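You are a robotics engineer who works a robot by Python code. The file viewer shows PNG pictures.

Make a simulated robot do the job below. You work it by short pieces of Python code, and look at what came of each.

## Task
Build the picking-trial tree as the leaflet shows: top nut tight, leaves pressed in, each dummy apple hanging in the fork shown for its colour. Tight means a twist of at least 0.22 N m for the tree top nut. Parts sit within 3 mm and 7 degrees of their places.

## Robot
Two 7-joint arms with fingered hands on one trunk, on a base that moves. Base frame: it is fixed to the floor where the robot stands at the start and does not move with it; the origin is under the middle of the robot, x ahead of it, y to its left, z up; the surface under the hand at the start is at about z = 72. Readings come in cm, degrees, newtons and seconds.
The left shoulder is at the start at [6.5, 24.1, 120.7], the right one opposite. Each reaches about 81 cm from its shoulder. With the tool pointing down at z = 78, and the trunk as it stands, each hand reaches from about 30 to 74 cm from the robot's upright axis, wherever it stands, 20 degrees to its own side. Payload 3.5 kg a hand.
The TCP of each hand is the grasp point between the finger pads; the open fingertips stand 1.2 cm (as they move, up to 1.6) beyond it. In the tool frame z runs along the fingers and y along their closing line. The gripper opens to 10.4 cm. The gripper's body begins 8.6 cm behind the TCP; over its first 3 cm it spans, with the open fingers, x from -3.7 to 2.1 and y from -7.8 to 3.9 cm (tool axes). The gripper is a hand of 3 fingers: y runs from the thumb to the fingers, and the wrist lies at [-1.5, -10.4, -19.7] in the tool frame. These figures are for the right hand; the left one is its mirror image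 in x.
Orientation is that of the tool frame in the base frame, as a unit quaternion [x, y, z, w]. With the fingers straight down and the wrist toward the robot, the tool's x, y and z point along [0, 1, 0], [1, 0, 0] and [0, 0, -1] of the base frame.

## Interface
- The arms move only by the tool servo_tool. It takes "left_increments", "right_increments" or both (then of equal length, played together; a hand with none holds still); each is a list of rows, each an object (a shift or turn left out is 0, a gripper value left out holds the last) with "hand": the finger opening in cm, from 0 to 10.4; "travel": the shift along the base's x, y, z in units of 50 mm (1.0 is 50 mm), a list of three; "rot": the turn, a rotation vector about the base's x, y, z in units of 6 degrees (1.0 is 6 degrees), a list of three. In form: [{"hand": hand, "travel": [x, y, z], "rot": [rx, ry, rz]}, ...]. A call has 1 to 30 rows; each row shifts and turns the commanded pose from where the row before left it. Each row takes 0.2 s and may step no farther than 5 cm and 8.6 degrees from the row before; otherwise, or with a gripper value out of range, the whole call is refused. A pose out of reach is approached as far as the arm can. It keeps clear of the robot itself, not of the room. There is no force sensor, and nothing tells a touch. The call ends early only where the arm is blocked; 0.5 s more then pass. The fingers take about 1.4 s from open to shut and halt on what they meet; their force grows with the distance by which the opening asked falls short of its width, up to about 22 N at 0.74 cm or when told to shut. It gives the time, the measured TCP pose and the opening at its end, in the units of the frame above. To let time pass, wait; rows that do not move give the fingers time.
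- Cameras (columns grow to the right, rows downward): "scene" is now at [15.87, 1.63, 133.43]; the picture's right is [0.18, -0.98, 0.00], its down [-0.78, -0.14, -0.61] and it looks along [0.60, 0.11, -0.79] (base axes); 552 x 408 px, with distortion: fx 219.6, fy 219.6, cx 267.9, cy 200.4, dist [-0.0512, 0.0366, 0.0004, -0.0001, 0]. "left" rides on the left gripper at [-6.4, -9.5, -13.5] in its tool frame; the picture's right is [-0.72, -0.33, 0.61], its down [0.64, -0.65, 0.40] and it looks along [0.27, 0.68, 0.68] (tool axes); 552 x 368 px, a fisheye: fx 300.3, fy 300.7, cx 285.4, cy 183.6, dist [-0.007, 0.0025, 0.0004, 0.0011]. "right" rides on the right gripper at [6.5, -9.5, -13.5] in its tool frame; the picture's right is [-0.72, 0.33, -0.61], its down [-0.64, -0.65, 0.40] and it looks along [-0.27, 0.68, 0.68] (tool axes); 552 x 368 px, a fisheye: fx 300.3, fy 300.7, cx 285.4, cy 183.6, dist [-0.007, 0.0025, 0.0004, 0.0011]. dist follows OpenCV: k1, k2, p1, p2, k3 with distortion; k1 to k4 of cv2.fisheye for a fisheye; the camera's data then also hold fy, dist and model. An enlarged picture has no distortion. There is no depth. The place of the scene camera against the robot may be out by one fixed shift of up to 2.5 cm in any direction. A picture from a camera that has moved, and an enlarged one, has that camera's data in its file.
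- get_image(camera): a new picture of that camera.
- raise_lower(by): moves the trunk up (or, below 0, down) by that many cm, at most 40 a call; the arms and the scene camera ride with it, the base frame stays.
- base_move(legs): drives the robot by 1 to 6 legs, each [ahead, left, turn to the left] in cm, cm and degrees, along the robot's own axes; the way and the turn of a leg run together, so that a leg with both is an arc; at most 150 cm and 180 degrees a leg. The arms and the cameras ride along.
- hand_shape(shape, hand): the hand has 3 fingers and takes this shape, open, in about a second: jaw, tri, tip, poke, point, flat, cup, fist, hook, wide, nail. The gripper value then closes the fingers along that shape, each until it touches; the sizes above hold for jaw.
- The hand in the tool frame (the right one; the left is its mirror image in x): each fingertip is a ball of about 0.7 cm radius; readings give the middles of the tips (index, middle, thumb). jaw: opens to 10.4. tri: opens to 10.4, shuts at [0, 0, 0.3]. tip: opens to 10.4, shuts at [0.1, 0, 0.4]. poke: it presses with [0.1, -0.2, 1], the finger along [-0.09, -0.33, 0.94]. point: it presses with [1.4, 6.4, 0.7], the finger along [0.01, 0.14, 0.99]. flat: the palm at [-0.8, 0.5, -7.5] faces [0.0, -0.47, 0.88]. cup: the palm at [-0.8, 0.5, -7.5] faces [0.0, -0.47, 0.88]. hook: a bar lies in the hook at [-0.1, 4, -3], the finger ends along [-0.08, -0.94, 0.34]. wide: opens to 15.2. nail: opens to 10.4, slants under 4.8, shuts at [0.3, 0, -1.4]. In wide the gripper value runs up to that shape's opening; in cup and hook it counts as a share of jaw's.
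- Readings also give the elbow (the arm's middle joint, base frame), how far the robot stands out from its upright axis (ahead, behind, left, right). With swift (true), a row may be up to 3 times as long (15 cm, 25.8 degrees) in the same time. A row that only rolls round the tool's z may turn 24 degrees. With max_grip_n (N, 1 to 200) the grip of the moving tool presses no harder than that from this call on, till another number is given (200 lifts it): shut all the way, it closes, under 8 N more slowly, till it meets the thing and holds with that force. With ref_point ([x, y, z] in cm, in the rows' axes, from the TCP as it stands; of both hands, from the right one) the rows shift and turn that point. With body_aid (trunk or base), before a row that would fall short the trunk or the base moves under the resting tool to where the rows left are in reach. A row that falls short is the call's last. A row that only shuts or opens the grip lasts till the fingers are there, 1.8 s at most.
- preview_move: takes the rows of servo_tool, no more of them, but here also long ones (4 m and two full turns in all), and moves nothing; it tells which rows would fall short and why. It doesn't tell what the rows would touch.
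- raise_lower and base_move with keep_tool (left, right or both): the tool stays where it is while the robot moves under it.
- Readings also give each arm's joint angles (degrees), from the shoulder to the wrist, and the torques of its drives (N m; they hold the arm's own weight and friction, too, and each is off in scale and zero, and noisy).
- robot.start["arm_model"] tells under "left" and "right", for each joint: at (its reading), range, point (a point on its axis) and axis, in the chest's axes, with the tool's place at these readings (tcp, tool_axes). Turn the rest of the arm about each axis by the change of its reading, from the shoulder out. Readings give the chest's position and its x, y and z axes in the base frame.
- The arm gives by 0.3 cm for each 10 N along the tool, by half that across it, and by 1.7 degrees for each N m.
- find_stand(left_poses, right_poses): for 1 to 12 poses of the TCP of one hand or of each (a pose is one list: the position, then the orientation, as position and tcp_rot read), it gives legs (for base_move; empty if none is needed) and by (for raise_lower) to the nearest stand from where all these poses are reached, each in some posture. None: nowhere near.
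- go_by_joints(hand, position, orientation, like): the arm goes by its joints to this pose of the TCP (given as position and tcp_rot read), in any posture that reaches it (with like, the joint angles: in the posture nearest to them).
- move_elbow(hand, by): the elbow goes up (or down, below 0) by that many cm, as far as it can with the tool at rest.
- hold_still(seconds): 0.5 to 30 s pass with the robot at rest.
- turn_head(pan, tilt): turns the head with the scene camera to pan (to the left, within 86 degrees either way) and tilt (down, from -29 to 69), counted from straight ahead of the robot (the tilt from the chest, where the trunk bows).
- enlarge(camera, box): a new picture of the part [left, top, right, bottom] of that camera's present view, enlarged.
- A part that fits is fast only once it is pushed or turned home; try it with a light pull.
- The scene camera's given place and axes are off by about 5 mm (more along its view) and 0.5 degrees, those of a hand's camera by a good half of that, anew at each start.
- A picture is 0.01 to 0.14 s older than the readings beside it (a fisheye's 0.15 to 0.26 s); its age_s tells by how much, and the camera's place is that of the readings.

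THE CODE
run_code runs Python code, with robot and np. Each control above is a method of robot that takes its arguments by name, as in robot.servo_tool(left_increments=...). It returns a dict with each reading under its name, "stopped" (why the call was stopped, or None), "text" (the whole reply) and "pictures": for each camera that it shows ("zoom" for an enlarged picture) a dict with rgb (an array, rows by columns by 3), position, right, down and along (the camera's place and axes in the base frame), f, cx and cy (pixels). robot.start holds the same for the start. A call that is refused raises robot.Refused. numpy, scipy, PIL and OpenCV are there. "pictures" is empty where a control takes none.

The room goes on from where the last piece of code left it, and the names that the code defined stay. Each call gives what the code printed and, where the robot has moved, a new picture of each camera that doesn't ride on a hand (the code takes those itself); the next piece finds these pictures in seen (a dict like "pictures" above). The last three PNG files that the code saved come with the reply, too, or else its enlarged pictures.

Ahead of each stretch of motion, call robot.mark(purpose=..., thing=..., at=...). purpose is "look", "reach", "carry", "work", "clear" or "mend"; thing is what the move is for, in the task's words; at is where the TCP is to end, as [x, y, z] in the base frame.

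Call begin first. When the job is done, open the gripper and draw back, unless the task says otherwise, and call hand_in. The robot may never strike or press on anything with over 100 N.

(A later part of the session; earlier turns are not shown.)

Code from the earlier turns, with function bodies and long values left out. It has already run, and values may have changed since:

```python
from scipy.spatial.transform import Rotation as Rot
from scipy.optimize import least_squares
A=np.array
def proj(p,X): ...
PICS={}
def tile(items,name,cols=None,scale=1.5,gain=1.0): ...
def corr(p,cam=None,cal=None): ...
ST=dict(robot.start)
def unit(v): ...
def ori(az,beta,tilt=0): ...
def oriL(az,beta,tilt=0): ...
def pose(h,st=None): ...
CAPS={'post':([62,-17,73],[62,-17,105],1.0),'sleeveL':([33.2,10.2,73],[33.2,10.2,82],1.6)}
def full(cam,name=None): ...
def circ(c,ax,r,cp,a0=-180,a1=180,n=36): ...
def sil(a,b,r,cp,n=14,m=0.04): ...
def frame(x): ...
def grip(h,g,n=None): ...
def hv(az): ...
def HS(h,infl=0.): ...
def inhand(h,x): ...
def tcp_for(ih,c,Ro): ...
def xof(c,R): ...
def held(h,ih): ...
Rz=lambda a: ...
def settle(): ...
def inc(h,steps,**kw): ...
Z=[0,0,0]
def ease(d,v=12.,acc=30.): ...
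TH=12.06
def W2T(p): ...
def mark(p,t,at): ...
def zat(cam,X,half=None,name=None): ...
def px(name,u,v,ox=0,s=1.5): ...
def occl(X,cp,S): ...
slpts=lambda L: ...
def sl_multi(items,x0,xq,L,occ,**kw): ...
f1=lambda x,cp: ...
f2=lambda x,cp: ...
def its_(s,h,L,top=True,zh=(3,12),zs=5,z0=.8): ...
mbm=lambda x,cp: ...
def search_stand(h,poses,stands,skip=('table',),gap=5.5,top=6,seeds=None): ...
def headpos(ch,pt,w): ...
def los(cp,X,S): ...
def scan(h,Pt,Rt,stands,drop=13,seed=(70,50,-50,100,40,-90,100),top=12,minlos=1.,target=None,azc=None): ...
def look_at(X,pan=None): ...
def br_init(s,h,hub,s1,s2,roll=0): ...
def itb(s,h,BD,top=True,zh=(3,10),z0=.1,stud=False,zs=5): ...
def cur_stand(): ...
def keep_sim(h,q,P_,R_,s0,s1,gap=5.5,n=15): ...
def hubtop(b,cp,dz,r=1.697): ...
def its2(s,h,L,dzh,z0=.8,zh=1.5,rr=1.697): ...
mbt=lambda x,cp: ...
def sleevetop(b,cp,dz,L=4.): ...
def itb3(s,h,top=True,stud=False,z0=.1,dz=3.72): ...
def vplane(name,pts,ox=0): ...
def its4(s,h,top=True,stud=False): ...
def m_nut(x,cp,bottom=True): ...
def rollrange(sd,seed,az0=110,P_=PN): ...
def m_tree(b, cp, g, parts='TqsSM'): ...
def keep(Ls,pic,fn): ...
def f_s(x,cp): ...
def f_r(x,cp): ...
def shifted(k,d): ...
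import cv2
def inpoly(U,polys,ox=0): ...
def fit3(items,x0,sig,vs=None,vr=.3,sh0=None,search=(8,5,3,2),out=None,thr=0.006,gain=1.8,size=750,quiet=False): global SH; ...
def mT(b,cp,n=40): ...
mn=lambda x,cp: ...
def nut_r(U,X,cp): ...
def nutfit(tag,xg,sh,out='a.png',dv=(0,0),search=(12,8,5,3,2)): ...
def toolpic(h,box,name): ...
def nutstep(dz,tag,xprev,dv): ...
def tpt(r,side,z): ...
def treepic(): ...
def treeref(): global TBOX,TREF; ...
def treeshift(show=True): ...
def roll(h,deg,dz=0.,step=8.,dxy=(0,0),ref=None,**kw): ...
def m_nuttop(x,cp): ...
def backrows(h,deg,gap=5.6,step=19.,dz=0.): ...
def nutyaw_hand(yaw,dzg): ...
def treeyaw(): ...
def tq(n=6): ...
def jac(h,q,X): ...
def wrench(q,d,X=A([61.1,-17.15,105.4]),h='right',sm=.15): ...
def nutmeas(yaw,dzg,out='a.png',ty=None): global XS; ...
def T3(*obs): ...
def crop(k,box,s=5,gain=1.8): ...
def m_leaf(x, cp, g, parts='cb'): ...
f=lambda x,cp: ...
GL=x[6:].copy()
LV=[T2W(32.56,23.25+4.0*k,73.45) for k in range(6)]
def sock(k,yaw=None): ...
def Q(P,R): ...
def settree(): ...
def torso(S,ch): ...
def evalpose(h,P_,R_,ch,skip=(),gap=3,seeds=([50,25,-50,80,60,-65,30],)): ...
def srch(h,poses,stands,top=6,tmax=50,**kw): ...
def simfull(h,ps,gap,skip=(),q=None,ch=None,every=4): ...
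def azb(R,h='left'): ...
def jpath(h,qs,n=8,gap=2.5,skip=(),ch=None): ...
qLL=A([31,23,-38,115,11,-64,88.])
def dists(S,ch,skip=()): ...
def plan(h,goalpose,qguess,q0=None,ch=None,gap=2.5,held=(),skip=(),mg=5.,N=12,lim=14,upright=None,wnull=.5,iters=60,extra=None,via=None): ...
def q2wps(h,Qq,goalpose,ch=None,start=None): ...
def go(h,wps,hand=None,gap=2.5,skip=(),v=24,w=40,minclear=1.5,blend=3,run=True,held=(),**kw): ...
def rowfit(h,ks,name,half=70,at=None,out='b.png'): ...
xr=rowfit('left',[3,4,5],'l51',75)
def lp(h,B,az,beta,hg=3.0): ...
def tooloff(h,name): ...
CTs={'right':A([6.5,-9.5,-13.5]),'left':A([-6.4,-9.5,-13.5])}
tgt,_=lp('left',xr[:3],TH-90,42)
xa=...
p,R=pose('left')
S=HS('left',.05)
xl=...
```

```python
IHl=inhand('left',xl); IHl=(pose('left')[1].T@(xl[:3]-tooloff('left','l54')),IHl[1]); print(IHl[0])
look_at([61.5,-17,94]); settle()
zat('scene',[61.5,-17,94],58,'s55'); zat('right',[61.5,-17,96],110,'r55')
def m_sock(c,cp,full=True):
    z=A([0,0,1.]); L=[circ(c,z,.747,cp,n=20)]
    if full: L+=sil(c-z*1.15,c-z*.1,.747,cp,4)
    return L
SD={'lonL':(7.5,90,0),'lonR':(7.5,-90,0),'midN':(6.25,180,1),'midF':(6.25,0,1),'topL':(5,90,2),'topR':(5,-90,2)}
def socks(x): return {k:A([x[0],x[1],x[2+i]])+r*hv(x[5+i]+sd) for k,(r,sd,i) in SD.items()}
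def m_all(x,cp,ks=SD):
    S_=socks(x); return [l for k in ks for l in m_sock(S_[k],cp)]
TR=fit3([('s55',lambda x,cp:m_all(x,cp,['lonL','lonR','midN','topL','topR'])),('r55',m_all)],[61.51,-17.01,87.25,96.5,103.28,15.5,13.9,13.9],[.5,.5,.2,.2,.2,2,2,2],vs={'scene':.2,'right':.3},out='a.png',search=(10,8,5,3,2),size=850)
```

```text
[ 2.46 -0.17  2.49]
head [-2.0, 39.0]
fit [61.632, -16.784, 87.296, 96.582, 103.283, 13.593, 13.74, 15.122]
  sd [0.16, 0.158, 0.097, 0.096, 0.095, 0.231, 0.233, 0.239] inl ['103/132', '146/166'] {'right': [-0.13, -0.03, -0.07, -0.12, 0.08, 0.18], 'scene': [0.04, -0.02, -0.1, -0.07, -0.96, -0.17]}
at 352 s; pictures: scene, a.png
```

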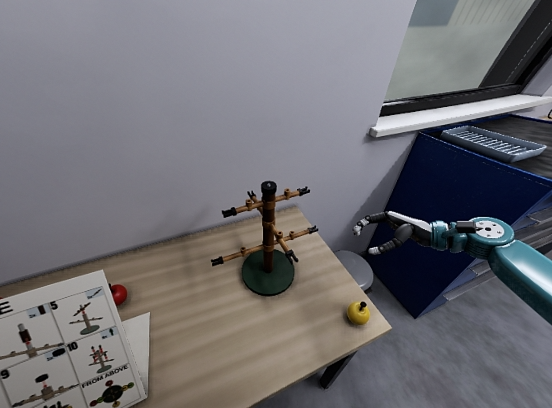

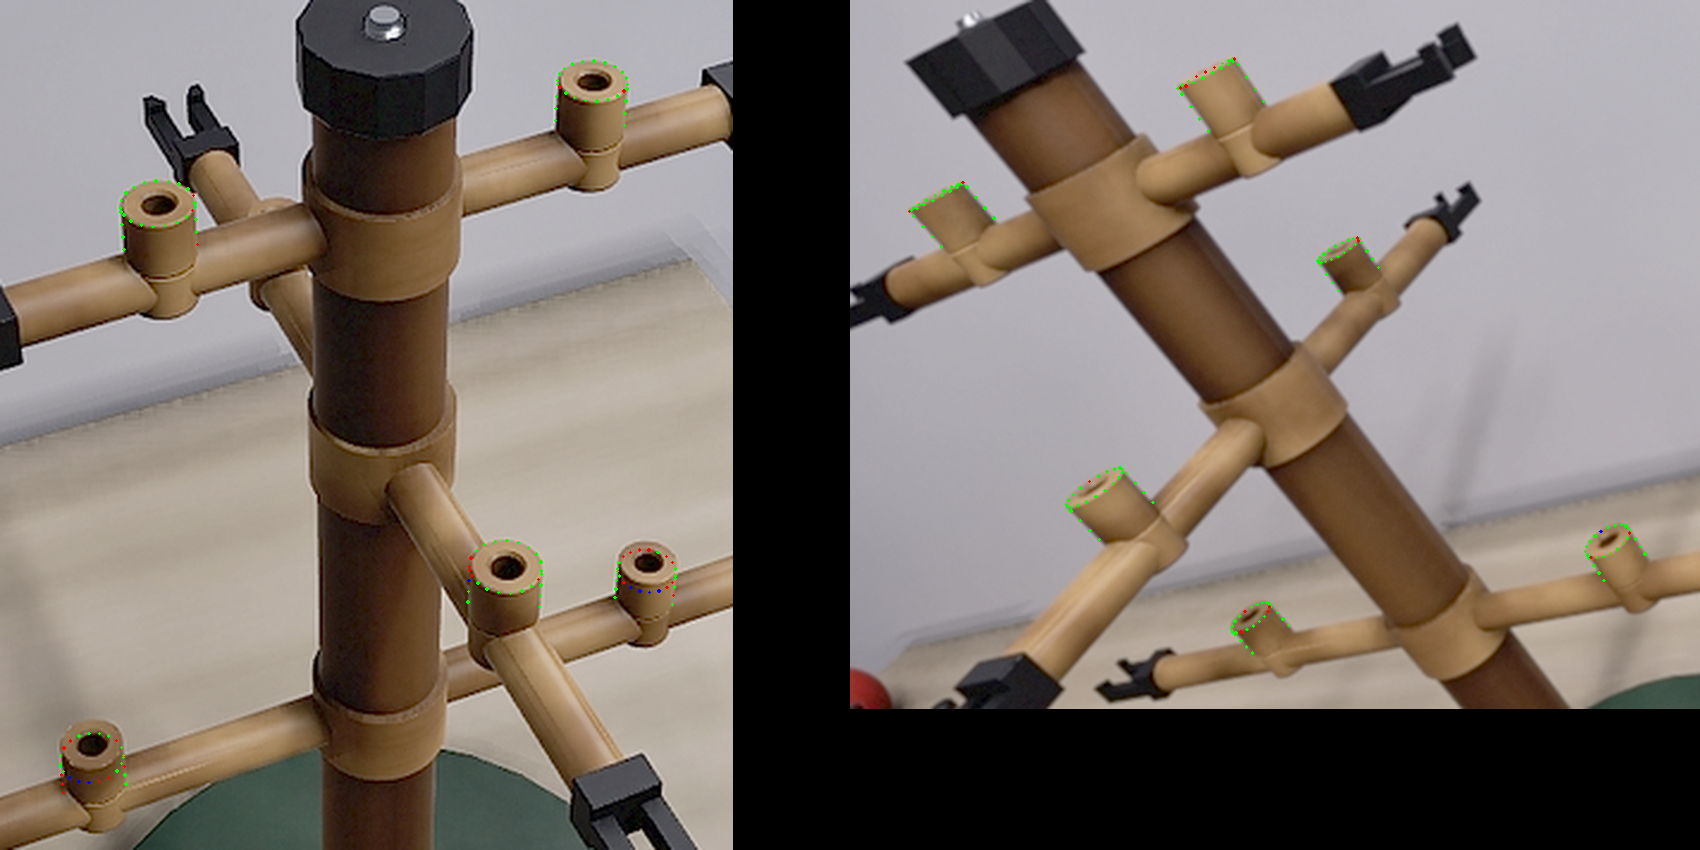

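```python
TR=fit3([('s55',lambda x,cp:m_all(x,cp,['lonL','lonR','midN','topL','topR'])),('r55',m_all)],[61.65,-16.8,87.5,96.55,103.28,15.5,14.5,14.5],[.5,.5,.3,.2,.2,2,2,2],vs={'scene':.3,'right':.3},out='a.png',search=(14,10,8,5,3,2),size=850,sh0={'scene':[-.1,0,-.1]})
```

```text
fit [61.663, -16.838, 87.41, 96.594, 103.288, 13.032, 13.971, 14.884]
  sd [0.196, 0.196, 0.111, 0.11, 0.11, 0.221, 0.231, 0.236] inl ['123/139', '149/168'] {'right': [-0.01, 0.07, -0.09, 0.07, -0.03, 0.05], 'scene': [-0.1, -0.06, -0.04, 0.05, -0.06, 0.01]}
at 352 s; pictures: a.png
```

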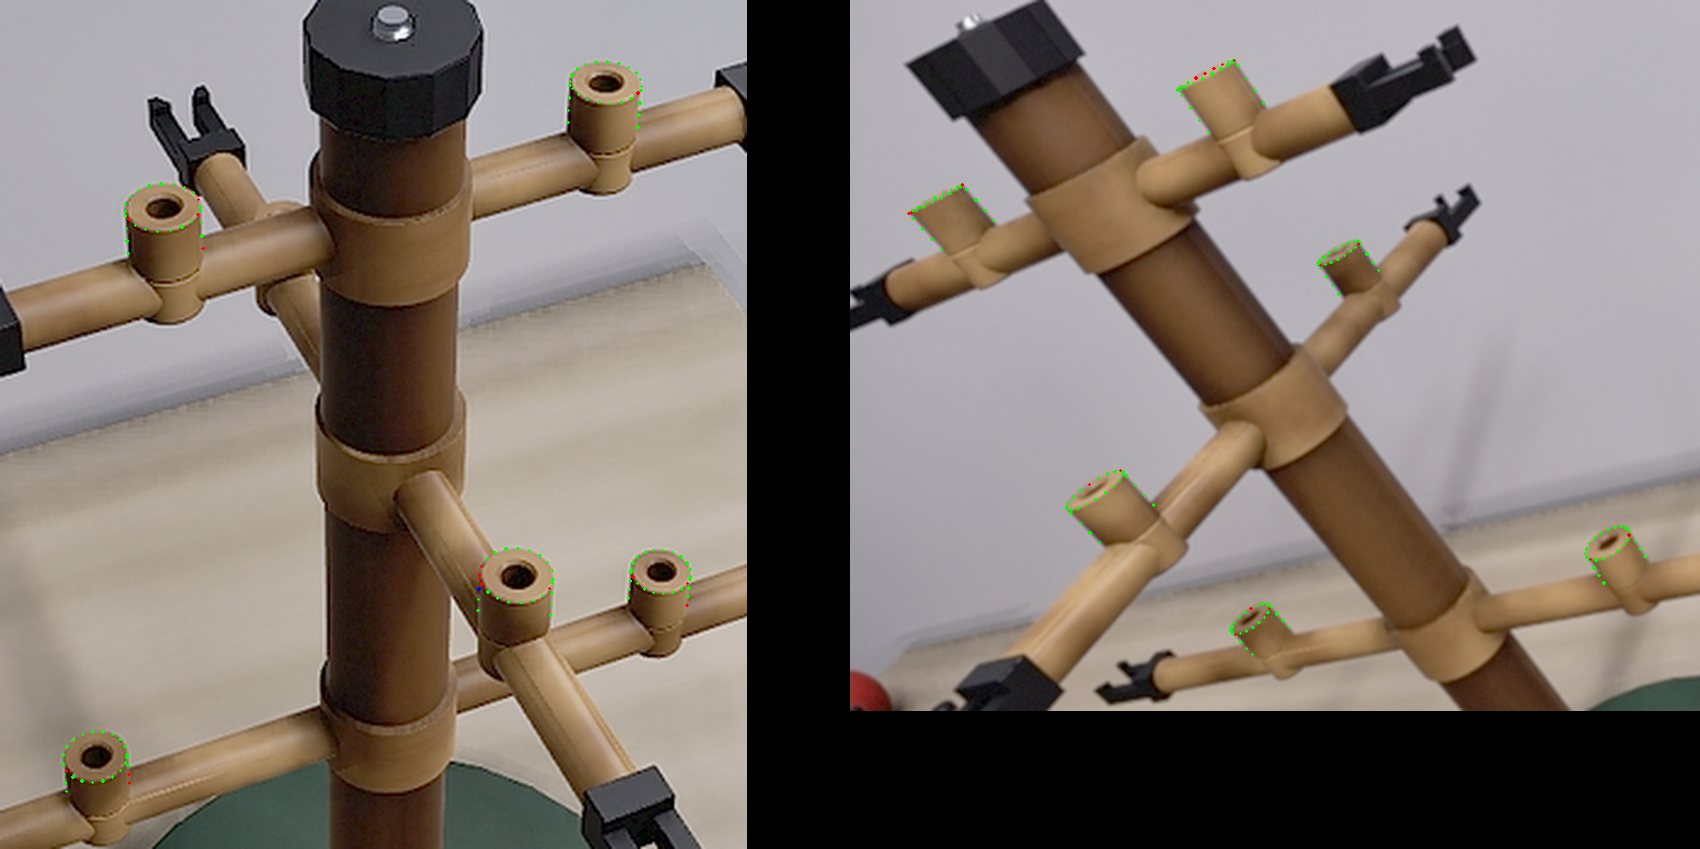

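```python
XS=[TR[0],TR[1],104.03,14.]; settree(); SK=socks(TR); SY={k:TR[5+v[2]] for k,v in SD.items()}
def leafsph(ih): return A([[*(ih[0]+ih[1]@A([0,0,z])),r] for z,r in((-.7,.45),(.6,.8),(3.3,1.3),(5.2,1.))])
CAPS.pop('lf5',None)
# use the rack yaw for the in-hand turn (the fit's yaw is weak)
xl2=[*xl[:5],101.5]; IHl=(IHl[0],pose('left')[1].T@frame(xl2)[1])
G=tcp_for(IHl,SK['lonL']+[0,0,2.3],Rz(SY['lonL']+90)); print(W2T(G[0]),azb(G[1]))
Qq=plan('left',G,qLL,held=leafsph(IHl),gap=0.3,via=[[-2,33,63,89,123,-101,-4],[45,50,-10,110,80,-90,40]],N=14); jw=q2wps('left',Qq,G)
for q,(p,R) in zip(Qq[1:],jw): print(q.round(0),W2T(p).round(0),azb(R))
go('left',jw,gap=.3,held=leafsph(IHl),run=False)
```

```text
[ 56.82 -21.71  93.2 ] (-89, 43, 0)
plan cost 17.2 t 5.7 min clear [2.5, 4.8, 5.3, 5.2, 5.3, 4.9, 4.9, 5.0, 5.0, 4.9, 5.3, 5.3, 4.9, 4.1, 1.8]
[-34.  31.  69.  69. 117. -98. -42.] [36. 38. 87.] (-97, 35, 10)
[ -29.   29.   66.   78.  122. -100.  -38.] [38. 33. 91.] (-106, 30, 18)
[ -25.   29.   62.   88.  124. -101.  -35.] [40. 27. 94.] (-116, 29, 24)
[ -21.   31.   56.   97.  125. -100.  -32.] [41. 22. 96.] (-127, 31, 27)
[-16.  34.  48. 106. 123. -97. -29.] [42. 16. 99.] (-138, 35, 27)
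[-10.  39.  40. 112. 120. -92. -24.] [ 43.  11. 100.] (-146, 41, 25)
[ -2.  43.  30. 116. 114. -86. -17.] [ 45.   7. 101.] (-148, 44, 21)
[  5.  46.  19. 119. 106. -80.  -8.] [ 47.   3. 102.] (-146, 48, 17)
[ 13.  48.  10. 120.  96. -74.   3.] [ 50.  -1. 101.] (-140, 52, 13)
[ 20.  46.   1. 120.  82. -70.  16.] [ 53.  -4. 100.] (-132, 54, 10)
[ 24.  42.  -7. 120.  66. -69.  29.] [56. -7. 99.] (-121, 54, 8)
[ 26.  34. -13. 119.  48. -69.  42.] [ 58. -10.  97.] (-110, 53, 6)
[ 26.  23. -18. 117.  30. -69.  55.] [ 59. -15.  95.] (-99, 49, 4)
[ 24.   9. -23. 114.  11. -68.  68.] [ 57. -22.  93.] (-89, 43, 0)
rows 22 err 0.02 margin 14 q [ 26.  14. -27. 114.  11. -67.  73.] {'leaflet': 4.5, 'post': 4.4, 'brL': 1.8, 'brT': 1.9, 'lf3': 4.2, 'lf4': 1.3} every row is in reach
at 352 s; pictures: scene
```

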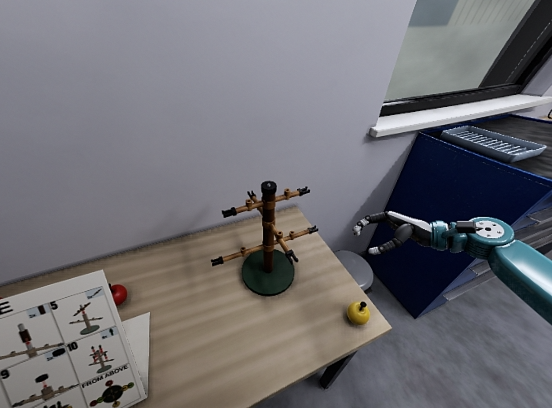

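```python
p,R=pose('left'); jw2=[(p+[0,0,3.5],R)]+[(w[0]+[0,0,1.5*max(0,1-i/3)],w[1]) for i,w in enumerate(jw)]
go('left',jw2,gap=.3,held=leafsph(IHl),minclear=1.4); settle()
c=SK['lonL']+[0,0,2.6]
zat('scene',c,19,'s56'); zat('right',c,36,'r56'); zat('left',c,55,'l56')
tile([PICS['s56'],PICS['r56'],PICS['l56']],'a.png',gain=1.6,cols=2)
```

```text
rows 23 err 0.02 margin 14 q [ 26.  14. -27. 114.  12. -67.  74.] {'leaflet': 4.6, 'post': 4.4, 'brL': 1.8, 'brT': 1.9, 'lf4': 2.6} every row is in reach
left at [ 56.72 -21.78  93.19] err [-0.08 -0.09 -0.01] [ 0.1 -0.   0.2] gap 0.0 q [ 26.  13. -27. 114.  10. -68.  73.] t 357.6
at 358 s; pictures: scene, a.png
```

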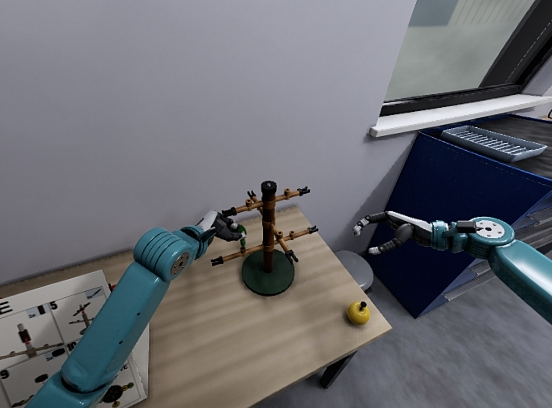

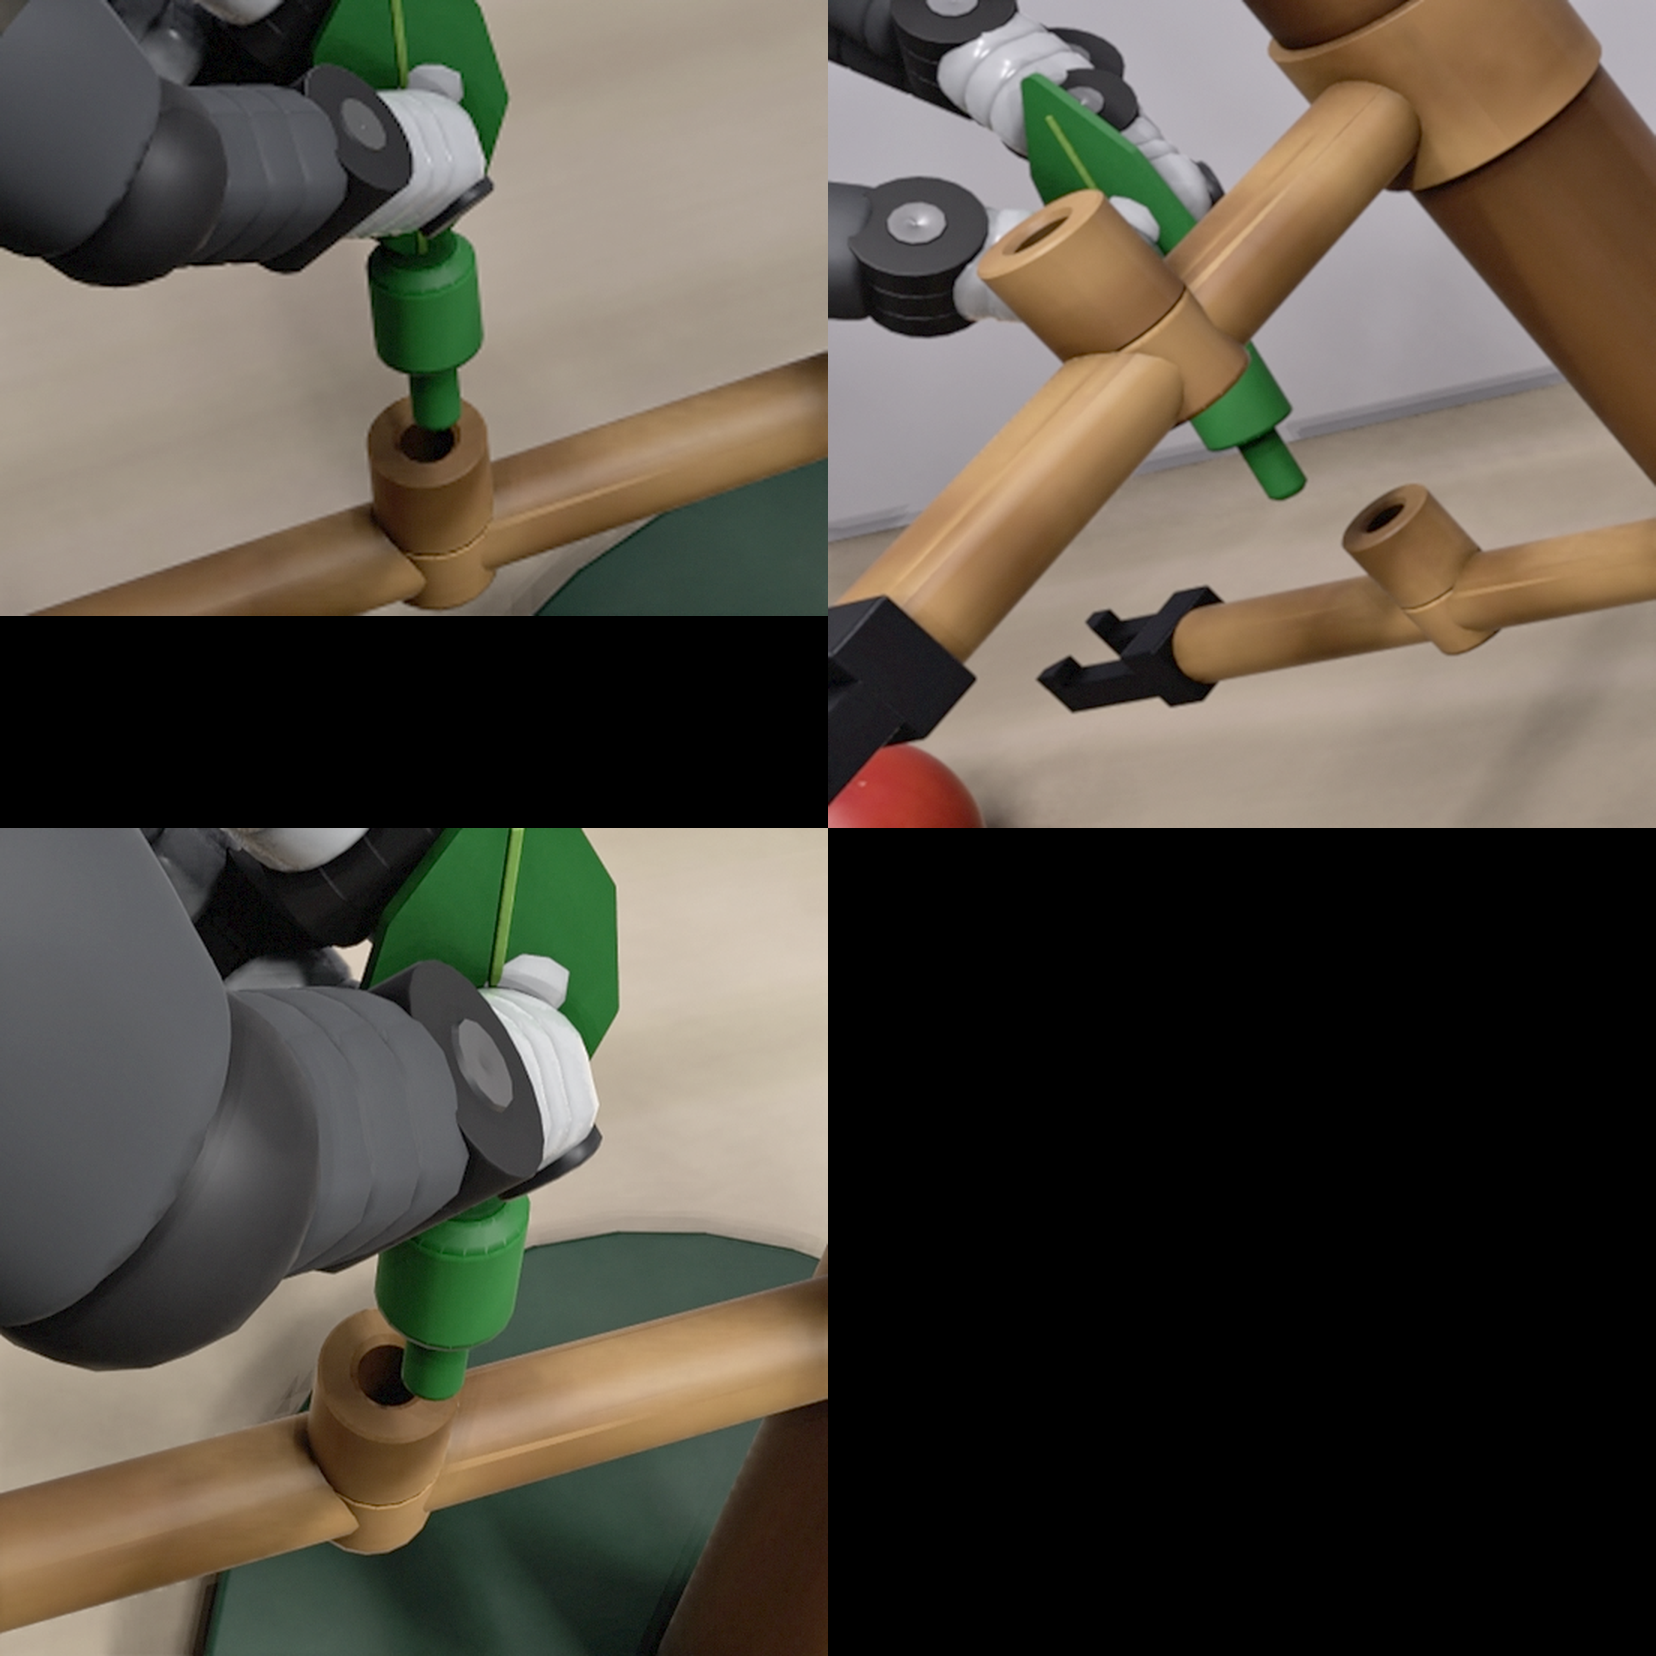

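```python
tp=T3(('s56',436,418),('r56',1288-828,487),('l56',432,1381-828))
cb=T3(('s56',429,347),('l56',445,1308-828),('r56',1251-828,424))
so=T3(('s56',428,441),('l56',386,1374-828),('r56',1385-828,518))
def greenmask(p):
    a=np.asarray(p['rgb'],float); r,g,b=a[...,0],a[...,1],a[...,2]
    return ((g>1.45*r+2)&(g>1.45*b+2)&(g>14)).astype(np.uint8)
def notgreen(name,k=7):
    m=cv2.dilate(greenmask(PICS[name]),np.ones((k,k),np.uint8))
    def f(U,X,cp):
        u=np.clip(U[:,0].round().astype(int),0,m.shape[1]-1); v=np.clip(U[:,1].round().astype(int),0,m.shape[0]-1); return m[v,u]==0
    return f
def isgreen(name,k=5):
    f=notgreen(name,k); return lambda U,X,cp:~f(U,X,cp)
o,d=px('r56',1033-828,78); tt=o+d*((cb-o)@d); z=unit(tt-tp); print(z)
x0=xof(tp+z*1.05,Rot.align_vectors([z,hv(103)],[[0,0,1],[1,0,0]],weights=[10,1])[0].as_matrix()); print(np.round(x0,1))
its=[]
for n in('s56','r56','l56'):
    its+=[(n,lambda x,cp:m_leaf(x[:6],cp,[*GL[:10],*x[9:11]],'cbp'),notgreen(n)),(n,lambda x,cp:m_sock(x[6:9],cp),isgreen(n))]
x=fit3(its,[*x0,*so,.3,1.1],[.5,.5,.5,8,8,8,.3,.3,.3,.05,.2],vs={'scene':.2,'right':.2,'left':.2},out='a.png',search=(10,8,5,3,2),size=550)
```

```text
[59.08 -9.7  88.97] [ 55.75 -21.82  88.97] [0.07 0.11 0.14]
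[59.26 -9.71 90.06] [ 55.93 -21.87  90.06] [0.08 0.19 0.17]
[59.96 -9.54 87.44] [ 56.64 -21.86  87.44] [0.07 0.11 0.06]
[0.25 0.09 0.96]
[ 59.3  -9.6  90.   -5.3  14.3 103.3]
fit [59.423, -9.7, 89.821, -4.236, 12.804, 105.47, 60.067, -9.571, 87.28, 0.29, 1.104]
  sd [0.112, 0.109, 0.115, 0.246, 0.252, 0.703, 0.113, 0.11, 0.117, 0.004, 0.009] inl ['12/29', '21/24', '49/50', '26/28', '17/23', '17/20'] {'left': [-0.04, 0.04, 0.35, 0.54, 0.1, 0.04], 'right': [0.08, 0.02, -0.21, -0.19, 0.14, 0.06], 'scene': [-0.1, -0.03, -0.05, -0.52, -0.15, -0.1]}
at 358 s; pictures: a.png
```

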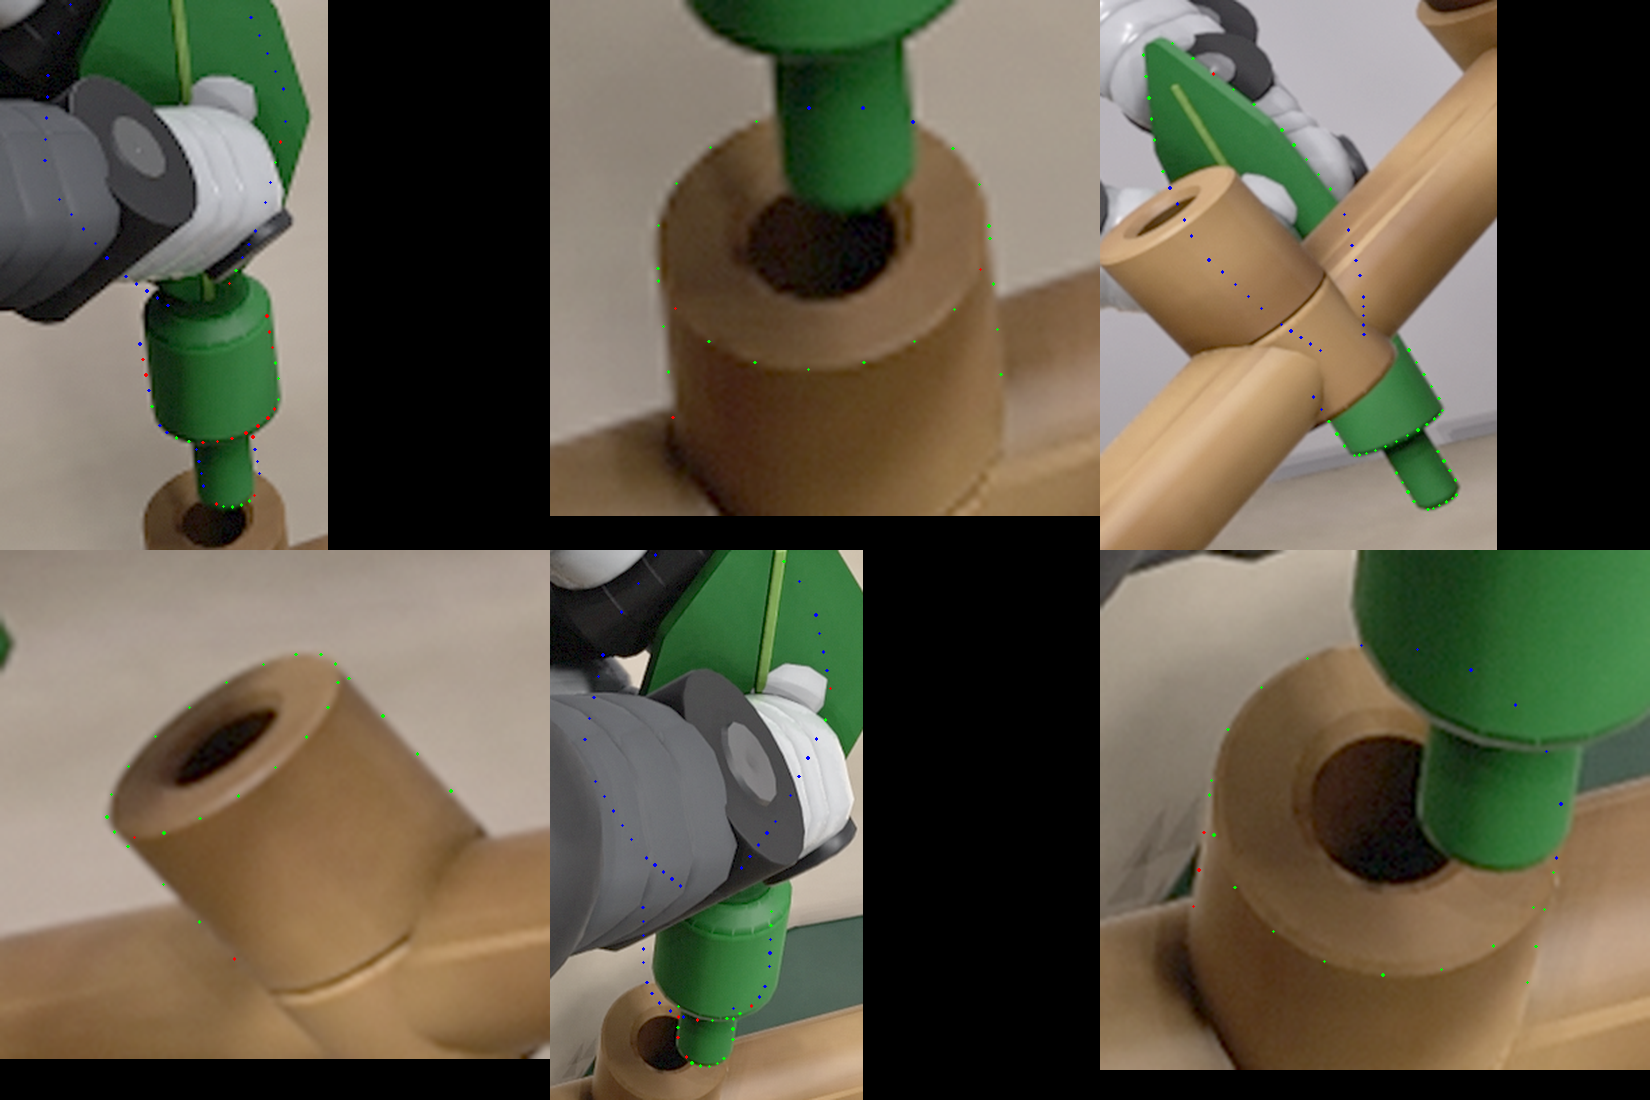

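```python
from scipy.spatial import ConvexHull
GL[10:12]=[.295,1.1]
def leafparts(g=GL):
    t=np.radians(np.arange(0,360,22.5)); ring=lambda r,z:np.c_[r*np.cos(t),r*np.sin(t),z+0*t]
    O=[(.25,g[1]),(g[3],g[4]),(g[5],g[6]),(g[7],g[8]),(.04,g[9]-.03)]
    return [np.vstack([ring(g[10]-.06,-g[11]),ring(g[10],-g[11]+.07),ring(g[10],0)]),np.vstack([ring(g[0],.03),ring(g[0],g[1]-.15),ring(g[0]-.15,g[1])]),A([[sx*w,sy*g[2]/2,z] for w,z in O for sx in(1,-1) for sy in(1,-1)])]
LP=leafparts()
def sdf_leaf(c,x,U,parts=None):
    o,R=frame(x); d=[]
    for P_ in parts or LP:
        e=ConvexHull(proj(c,o+P_@R.T)).equations; d.append((U@e[:,:2].T+e[:,2]).max(1))
    return np.min(d,0)
def greenpts(name,x,rad=1.6,avoid=()):
    p=PICS[name]; c=corr(p); m=cv2.morphologyEx(greenmask(p),cv2.MORPH_CLOSE,np.ones((7,7),np.uint8)); m=cv2.morphologyEx(m,cv2.MORPH_OPEN,np.ones((3,3),np.uint8))
    cs=[k[:,0] for k in cv2.findContours(m,cv2.RETR_EXTERNAL,cv2.CHAIN_APPROX_NONE)[0] if len(k)>25]
    if not cs: return np.zeros((0,2)),1
    U=np.vstack(cs).astype(float)[::4]; H,W=m.shape; U=U[(U[:,0]>2)&(U[:,0]<W-3)&(U[:,1]>2)&(U[:,1]<H-3)]; sc=c['f']/np.linalg.norm(A(x[:3])-c['position'])
    U=U[sdf_leaf(c,x,U)<rad*sc]
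    for xo in avoid:
        if len(U): U=U[sdf_leaf(c,xo,U)>.3*sc]
    return U,sc
def leaf_coarse(names,x0,sh={},sig=(1,1,1,15,15,8),avoid=(),rad=1.6):
    D=[]
    for n in names:
        U,sc=greenpts(n,x0,rad,avoid); c=corr(PICS[n]); c['position']=c['position']+sh.get(c['cam'],0); D.append((c,U,sc))
    x=A(x0,float)
    for ko,ki in((.6,.05),(.25,.08),(.1,.05)):
        def f(x):
            r=[(x-x0)/A(sig)]
            for c,U,sc in D:
                if len(U)==0: continue
                d=sdf_leaf(c,x,U)/sc; k=np.where(d>0,ko,ki); r.append(np.sign(d)*k*np.sqrt(np.log1p((d/k)**2))/.1)
            return np.concatenate(r)
        x=least_squares(f,x,x_scale=[.1,.1,.1,2,2,2],diff_step=None,max_nfev=40).x
    return x
def sockfit(names,s0,search=(16,10,6,3,2)):
    x=fit3([(n,lambda x,cp:m_sock(x,cp),isgreen(n)) for n in names],s0,[.02,.02,.02],vs={'scene':.3,'right':.3,'left':.3},vr=.01,search=search,quiet=True,sh0=SH0)
    return x,{k:v.copy() for k,v in SH.items()}
def leaffit(names,x0,s0,avoid=(),out='a.png',socknames=None,coarse=True,parts='cbp'):
    global SH0
    socknames=socknames or names
    s,sh=sockfit(socknames,s0); x=leaf_coarse(names,x0,sh,avoid=avoid) if coarse else A(x0,float); its=[]
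    for n in names:
        its.append((n,lambda x,cp:m_leaf(x[:6],cp,GL,parts),notgreen(n)))
    for n in socknames: its.append((n,lambda x,cp:m_sock(x[6:9],cp),isgreen(n)))
    x=fit3(its,[*x,*s],[.3,.3,.3,4,4,6,.02,.02,.02],vs={'scene':.2,'right':.2,'left':.2},vr=.25,sh0=sh,out=out,search=(6,4,3,2),size=500); SH0={k:v.copy() for k,v in SH.items()}
    c,R=frame(x); tip=c-R[:,2]*GL[11]; print('peg tip - socket',(tip-x[6:9]).round(3),'collar over socket',round(c[2]-x[8],2),'tilt',x[3:5].round(1),'yaw',round(x[5],1)); return x
SH0={}
xg=held('left',IHl); x=leaffit(['s56','r56','l56'],xg,SK['lonL'])
```

```text
fit [59.31, -9.684, 89.965, -0.125, 11.165, 104.067, 59.972, -9.534, 87.41]
  sd [0.022, 0.021, 0.023, 0.171, 0.201, 0.395, 0.02, 0.02, 0.02] inl ['35/42', '44/51', '34/42', '21/24', '25/28', '15/21'] {'left': [0.03, 0.1, 0.15, -0.17, -0.03, 0.02], 'right': [0.02, 0.16, -0.14, 0.08, 0.05, -0.09], 'scene': [-0.27, -0.04, 0.19, -0.04, -0.02, 0.08]}
peg tip - socket [-0.88 -0.15  1.48] collar over socket 2.56 tilt [-0.1 11.2] yaw 104.1
at 358 s; pictures: a.png
```

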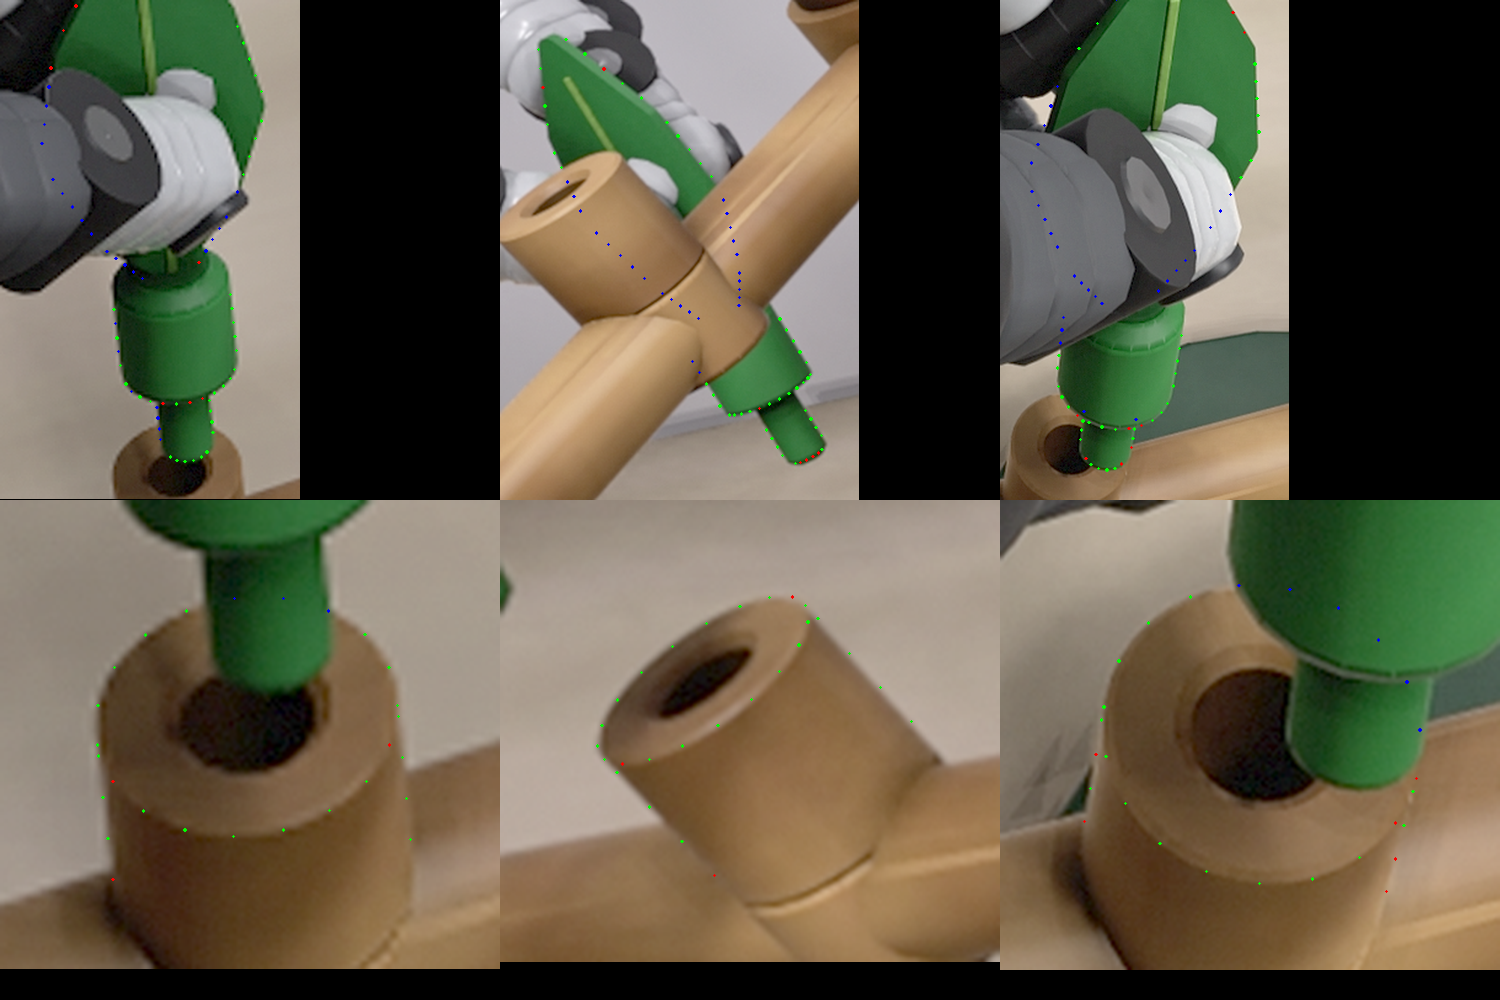

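```python
def leafalign(h,x,above,yaw_to,tiltgain=1.,v=3.):
    c,Ro=frame(x); yaw_to=x[5]+((yaw_to-x[5]+90)%180-90); rv=Rot.from_matrix(Rz(yaw_to)@Ro.T).as_rotvec()*tiltgain; dR=Rot.from_rotvec(rv).as_matrix(); p,R=pose(h); p=p+SH0.get(h,0)
    tip=c-Ro[:,2]*GL[11]; new=x[6:9]+[0,0,above]; sh=new+dR@(p-tip)-p
    n=max(1,int(np.ceil(np.degrees(np.linalg.norm(rv))/4)),int(np.ceil(np.linalg.norm(sh)/.8)))
    inc(h,[(sh,np.degrees(rv),n)]); settle(); Rn=dR@Ro
    return xof(new+Rn[:,2]*GL[11],Rn)
def leafpics(tag,c,hand='left',cams=('scene','right','left')):
    for cam in cams:
        d=np.linalg.norm(corr(full(cam))['position']-c); f={'scene':220,'left':300,'right':300}[cam]
        zat(cam,c,float(np.clip((6.2 if cam=='scene' else 5.0)*f/d,14,70)),cam[0]+tag)
    return [cam[0]+tag for cam in cams]
xg=leafalign('left',x,.45,SY['lonL']+90)
x=leaffit(leafpics('57',SK['lonL']+[0,0,3]),xg,SK['lonL'])
```

```text
left at [60.03 -9.28 92.3 ] gap 0.0 tq [7.89, 0.29, 1.98, 5.48, -0.13, 0.9, -0.06]
fit [59.826, -9.504, 88.978, -0.074, -0.082, 101.814, 59.97, -9.531, 87.412]
  sd [0.021, 0.021, 0.021, 0.166, 0.187, 0.434, 0.02, 0.02, 0.02] inl ['46/52', '43/51', '44/50', '22/24', '27/28', '22/24'] {'left': [0.07, -0.05, 0.18, -0.21, -0.1, -0.01], 'right': [0.0, 0.11, -0.12, 0.24, 0.22, -0.02], 'scene': [-0.22, -0.03, 0.12, -0.1, -0.22, 0.04]}
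peg tip - socket [-0.14  0.03  0.47] collar over socket 1.57 tilt [-0.1 -0.1] yaw 101.8
at 360 s; pictures: scene, a.png
```

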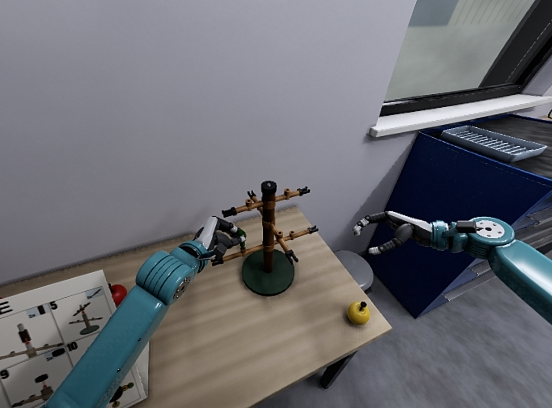

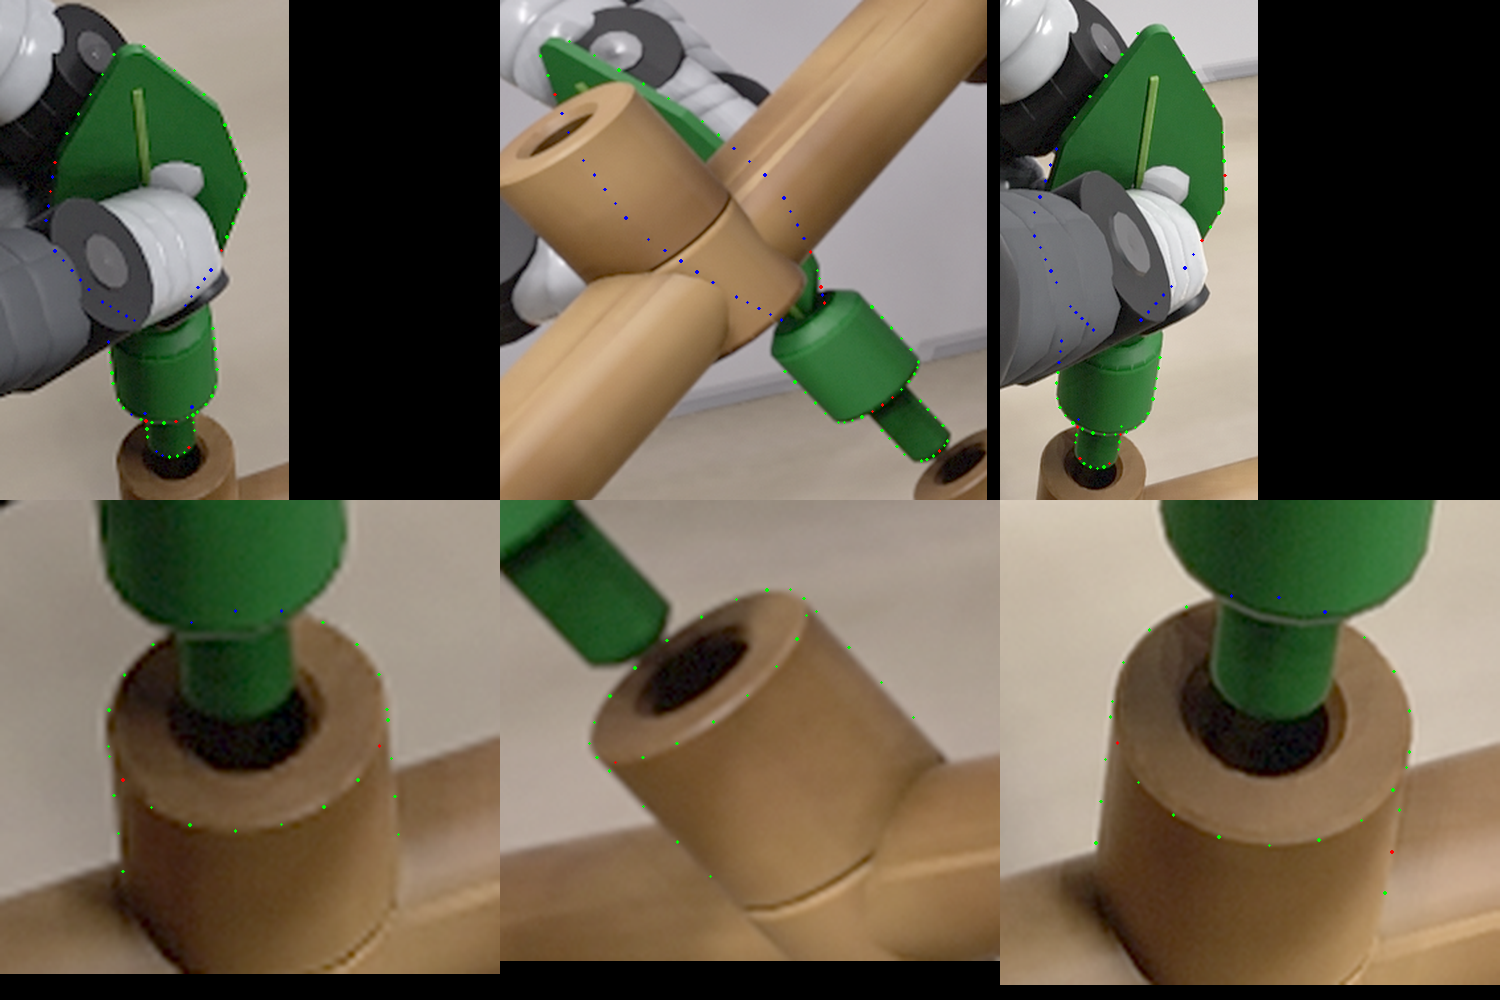

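```python
inc('left',[([.13,-.03,-.15],Z,1),([0,0,-.75],Z,3)]); settle()
xg=x[:6]+[.13,-.03,-.9,0,0,0]
x=leaffit(leafpics('58',SK['lonL']+[0,0,2.2]),xg,SK['lonL'],parts='cb')
```

```text
left at [60.06 -9.28 91.36] gap 0.0 tq [6.68, -0.06, 1.4, 4.56, -0.24, 0.56, -0.06]
fit [59.923, -9.502, 88.069, -0.779, -0.526, 100.49, 59.974, -9.531, 87.408]
  sd [0.021, 0.02, 0.021, 0.173, 0.251, 0.516, 0.02, 0.02, 0.02] inl ['41/43', '25/33', '35/37', '18/20', '24/27', '18/20'] {'left': [-0.15, 0.11, 0.32, -0.15, -0.03, -0.09], 'right': [-0.1, -0.15, -0.0, -0.0, 0.02, 0.09], 'scene': [-0.3, -0.03, 0.25, 0.02, -0.07, 0.01]}
peg tip - socket [-0.04  0.01 -0.44] collar over socket 0.66 tilt [-0.8 -0.5] yaw 100.5
at 361 s; pictures: scene, a.png
```

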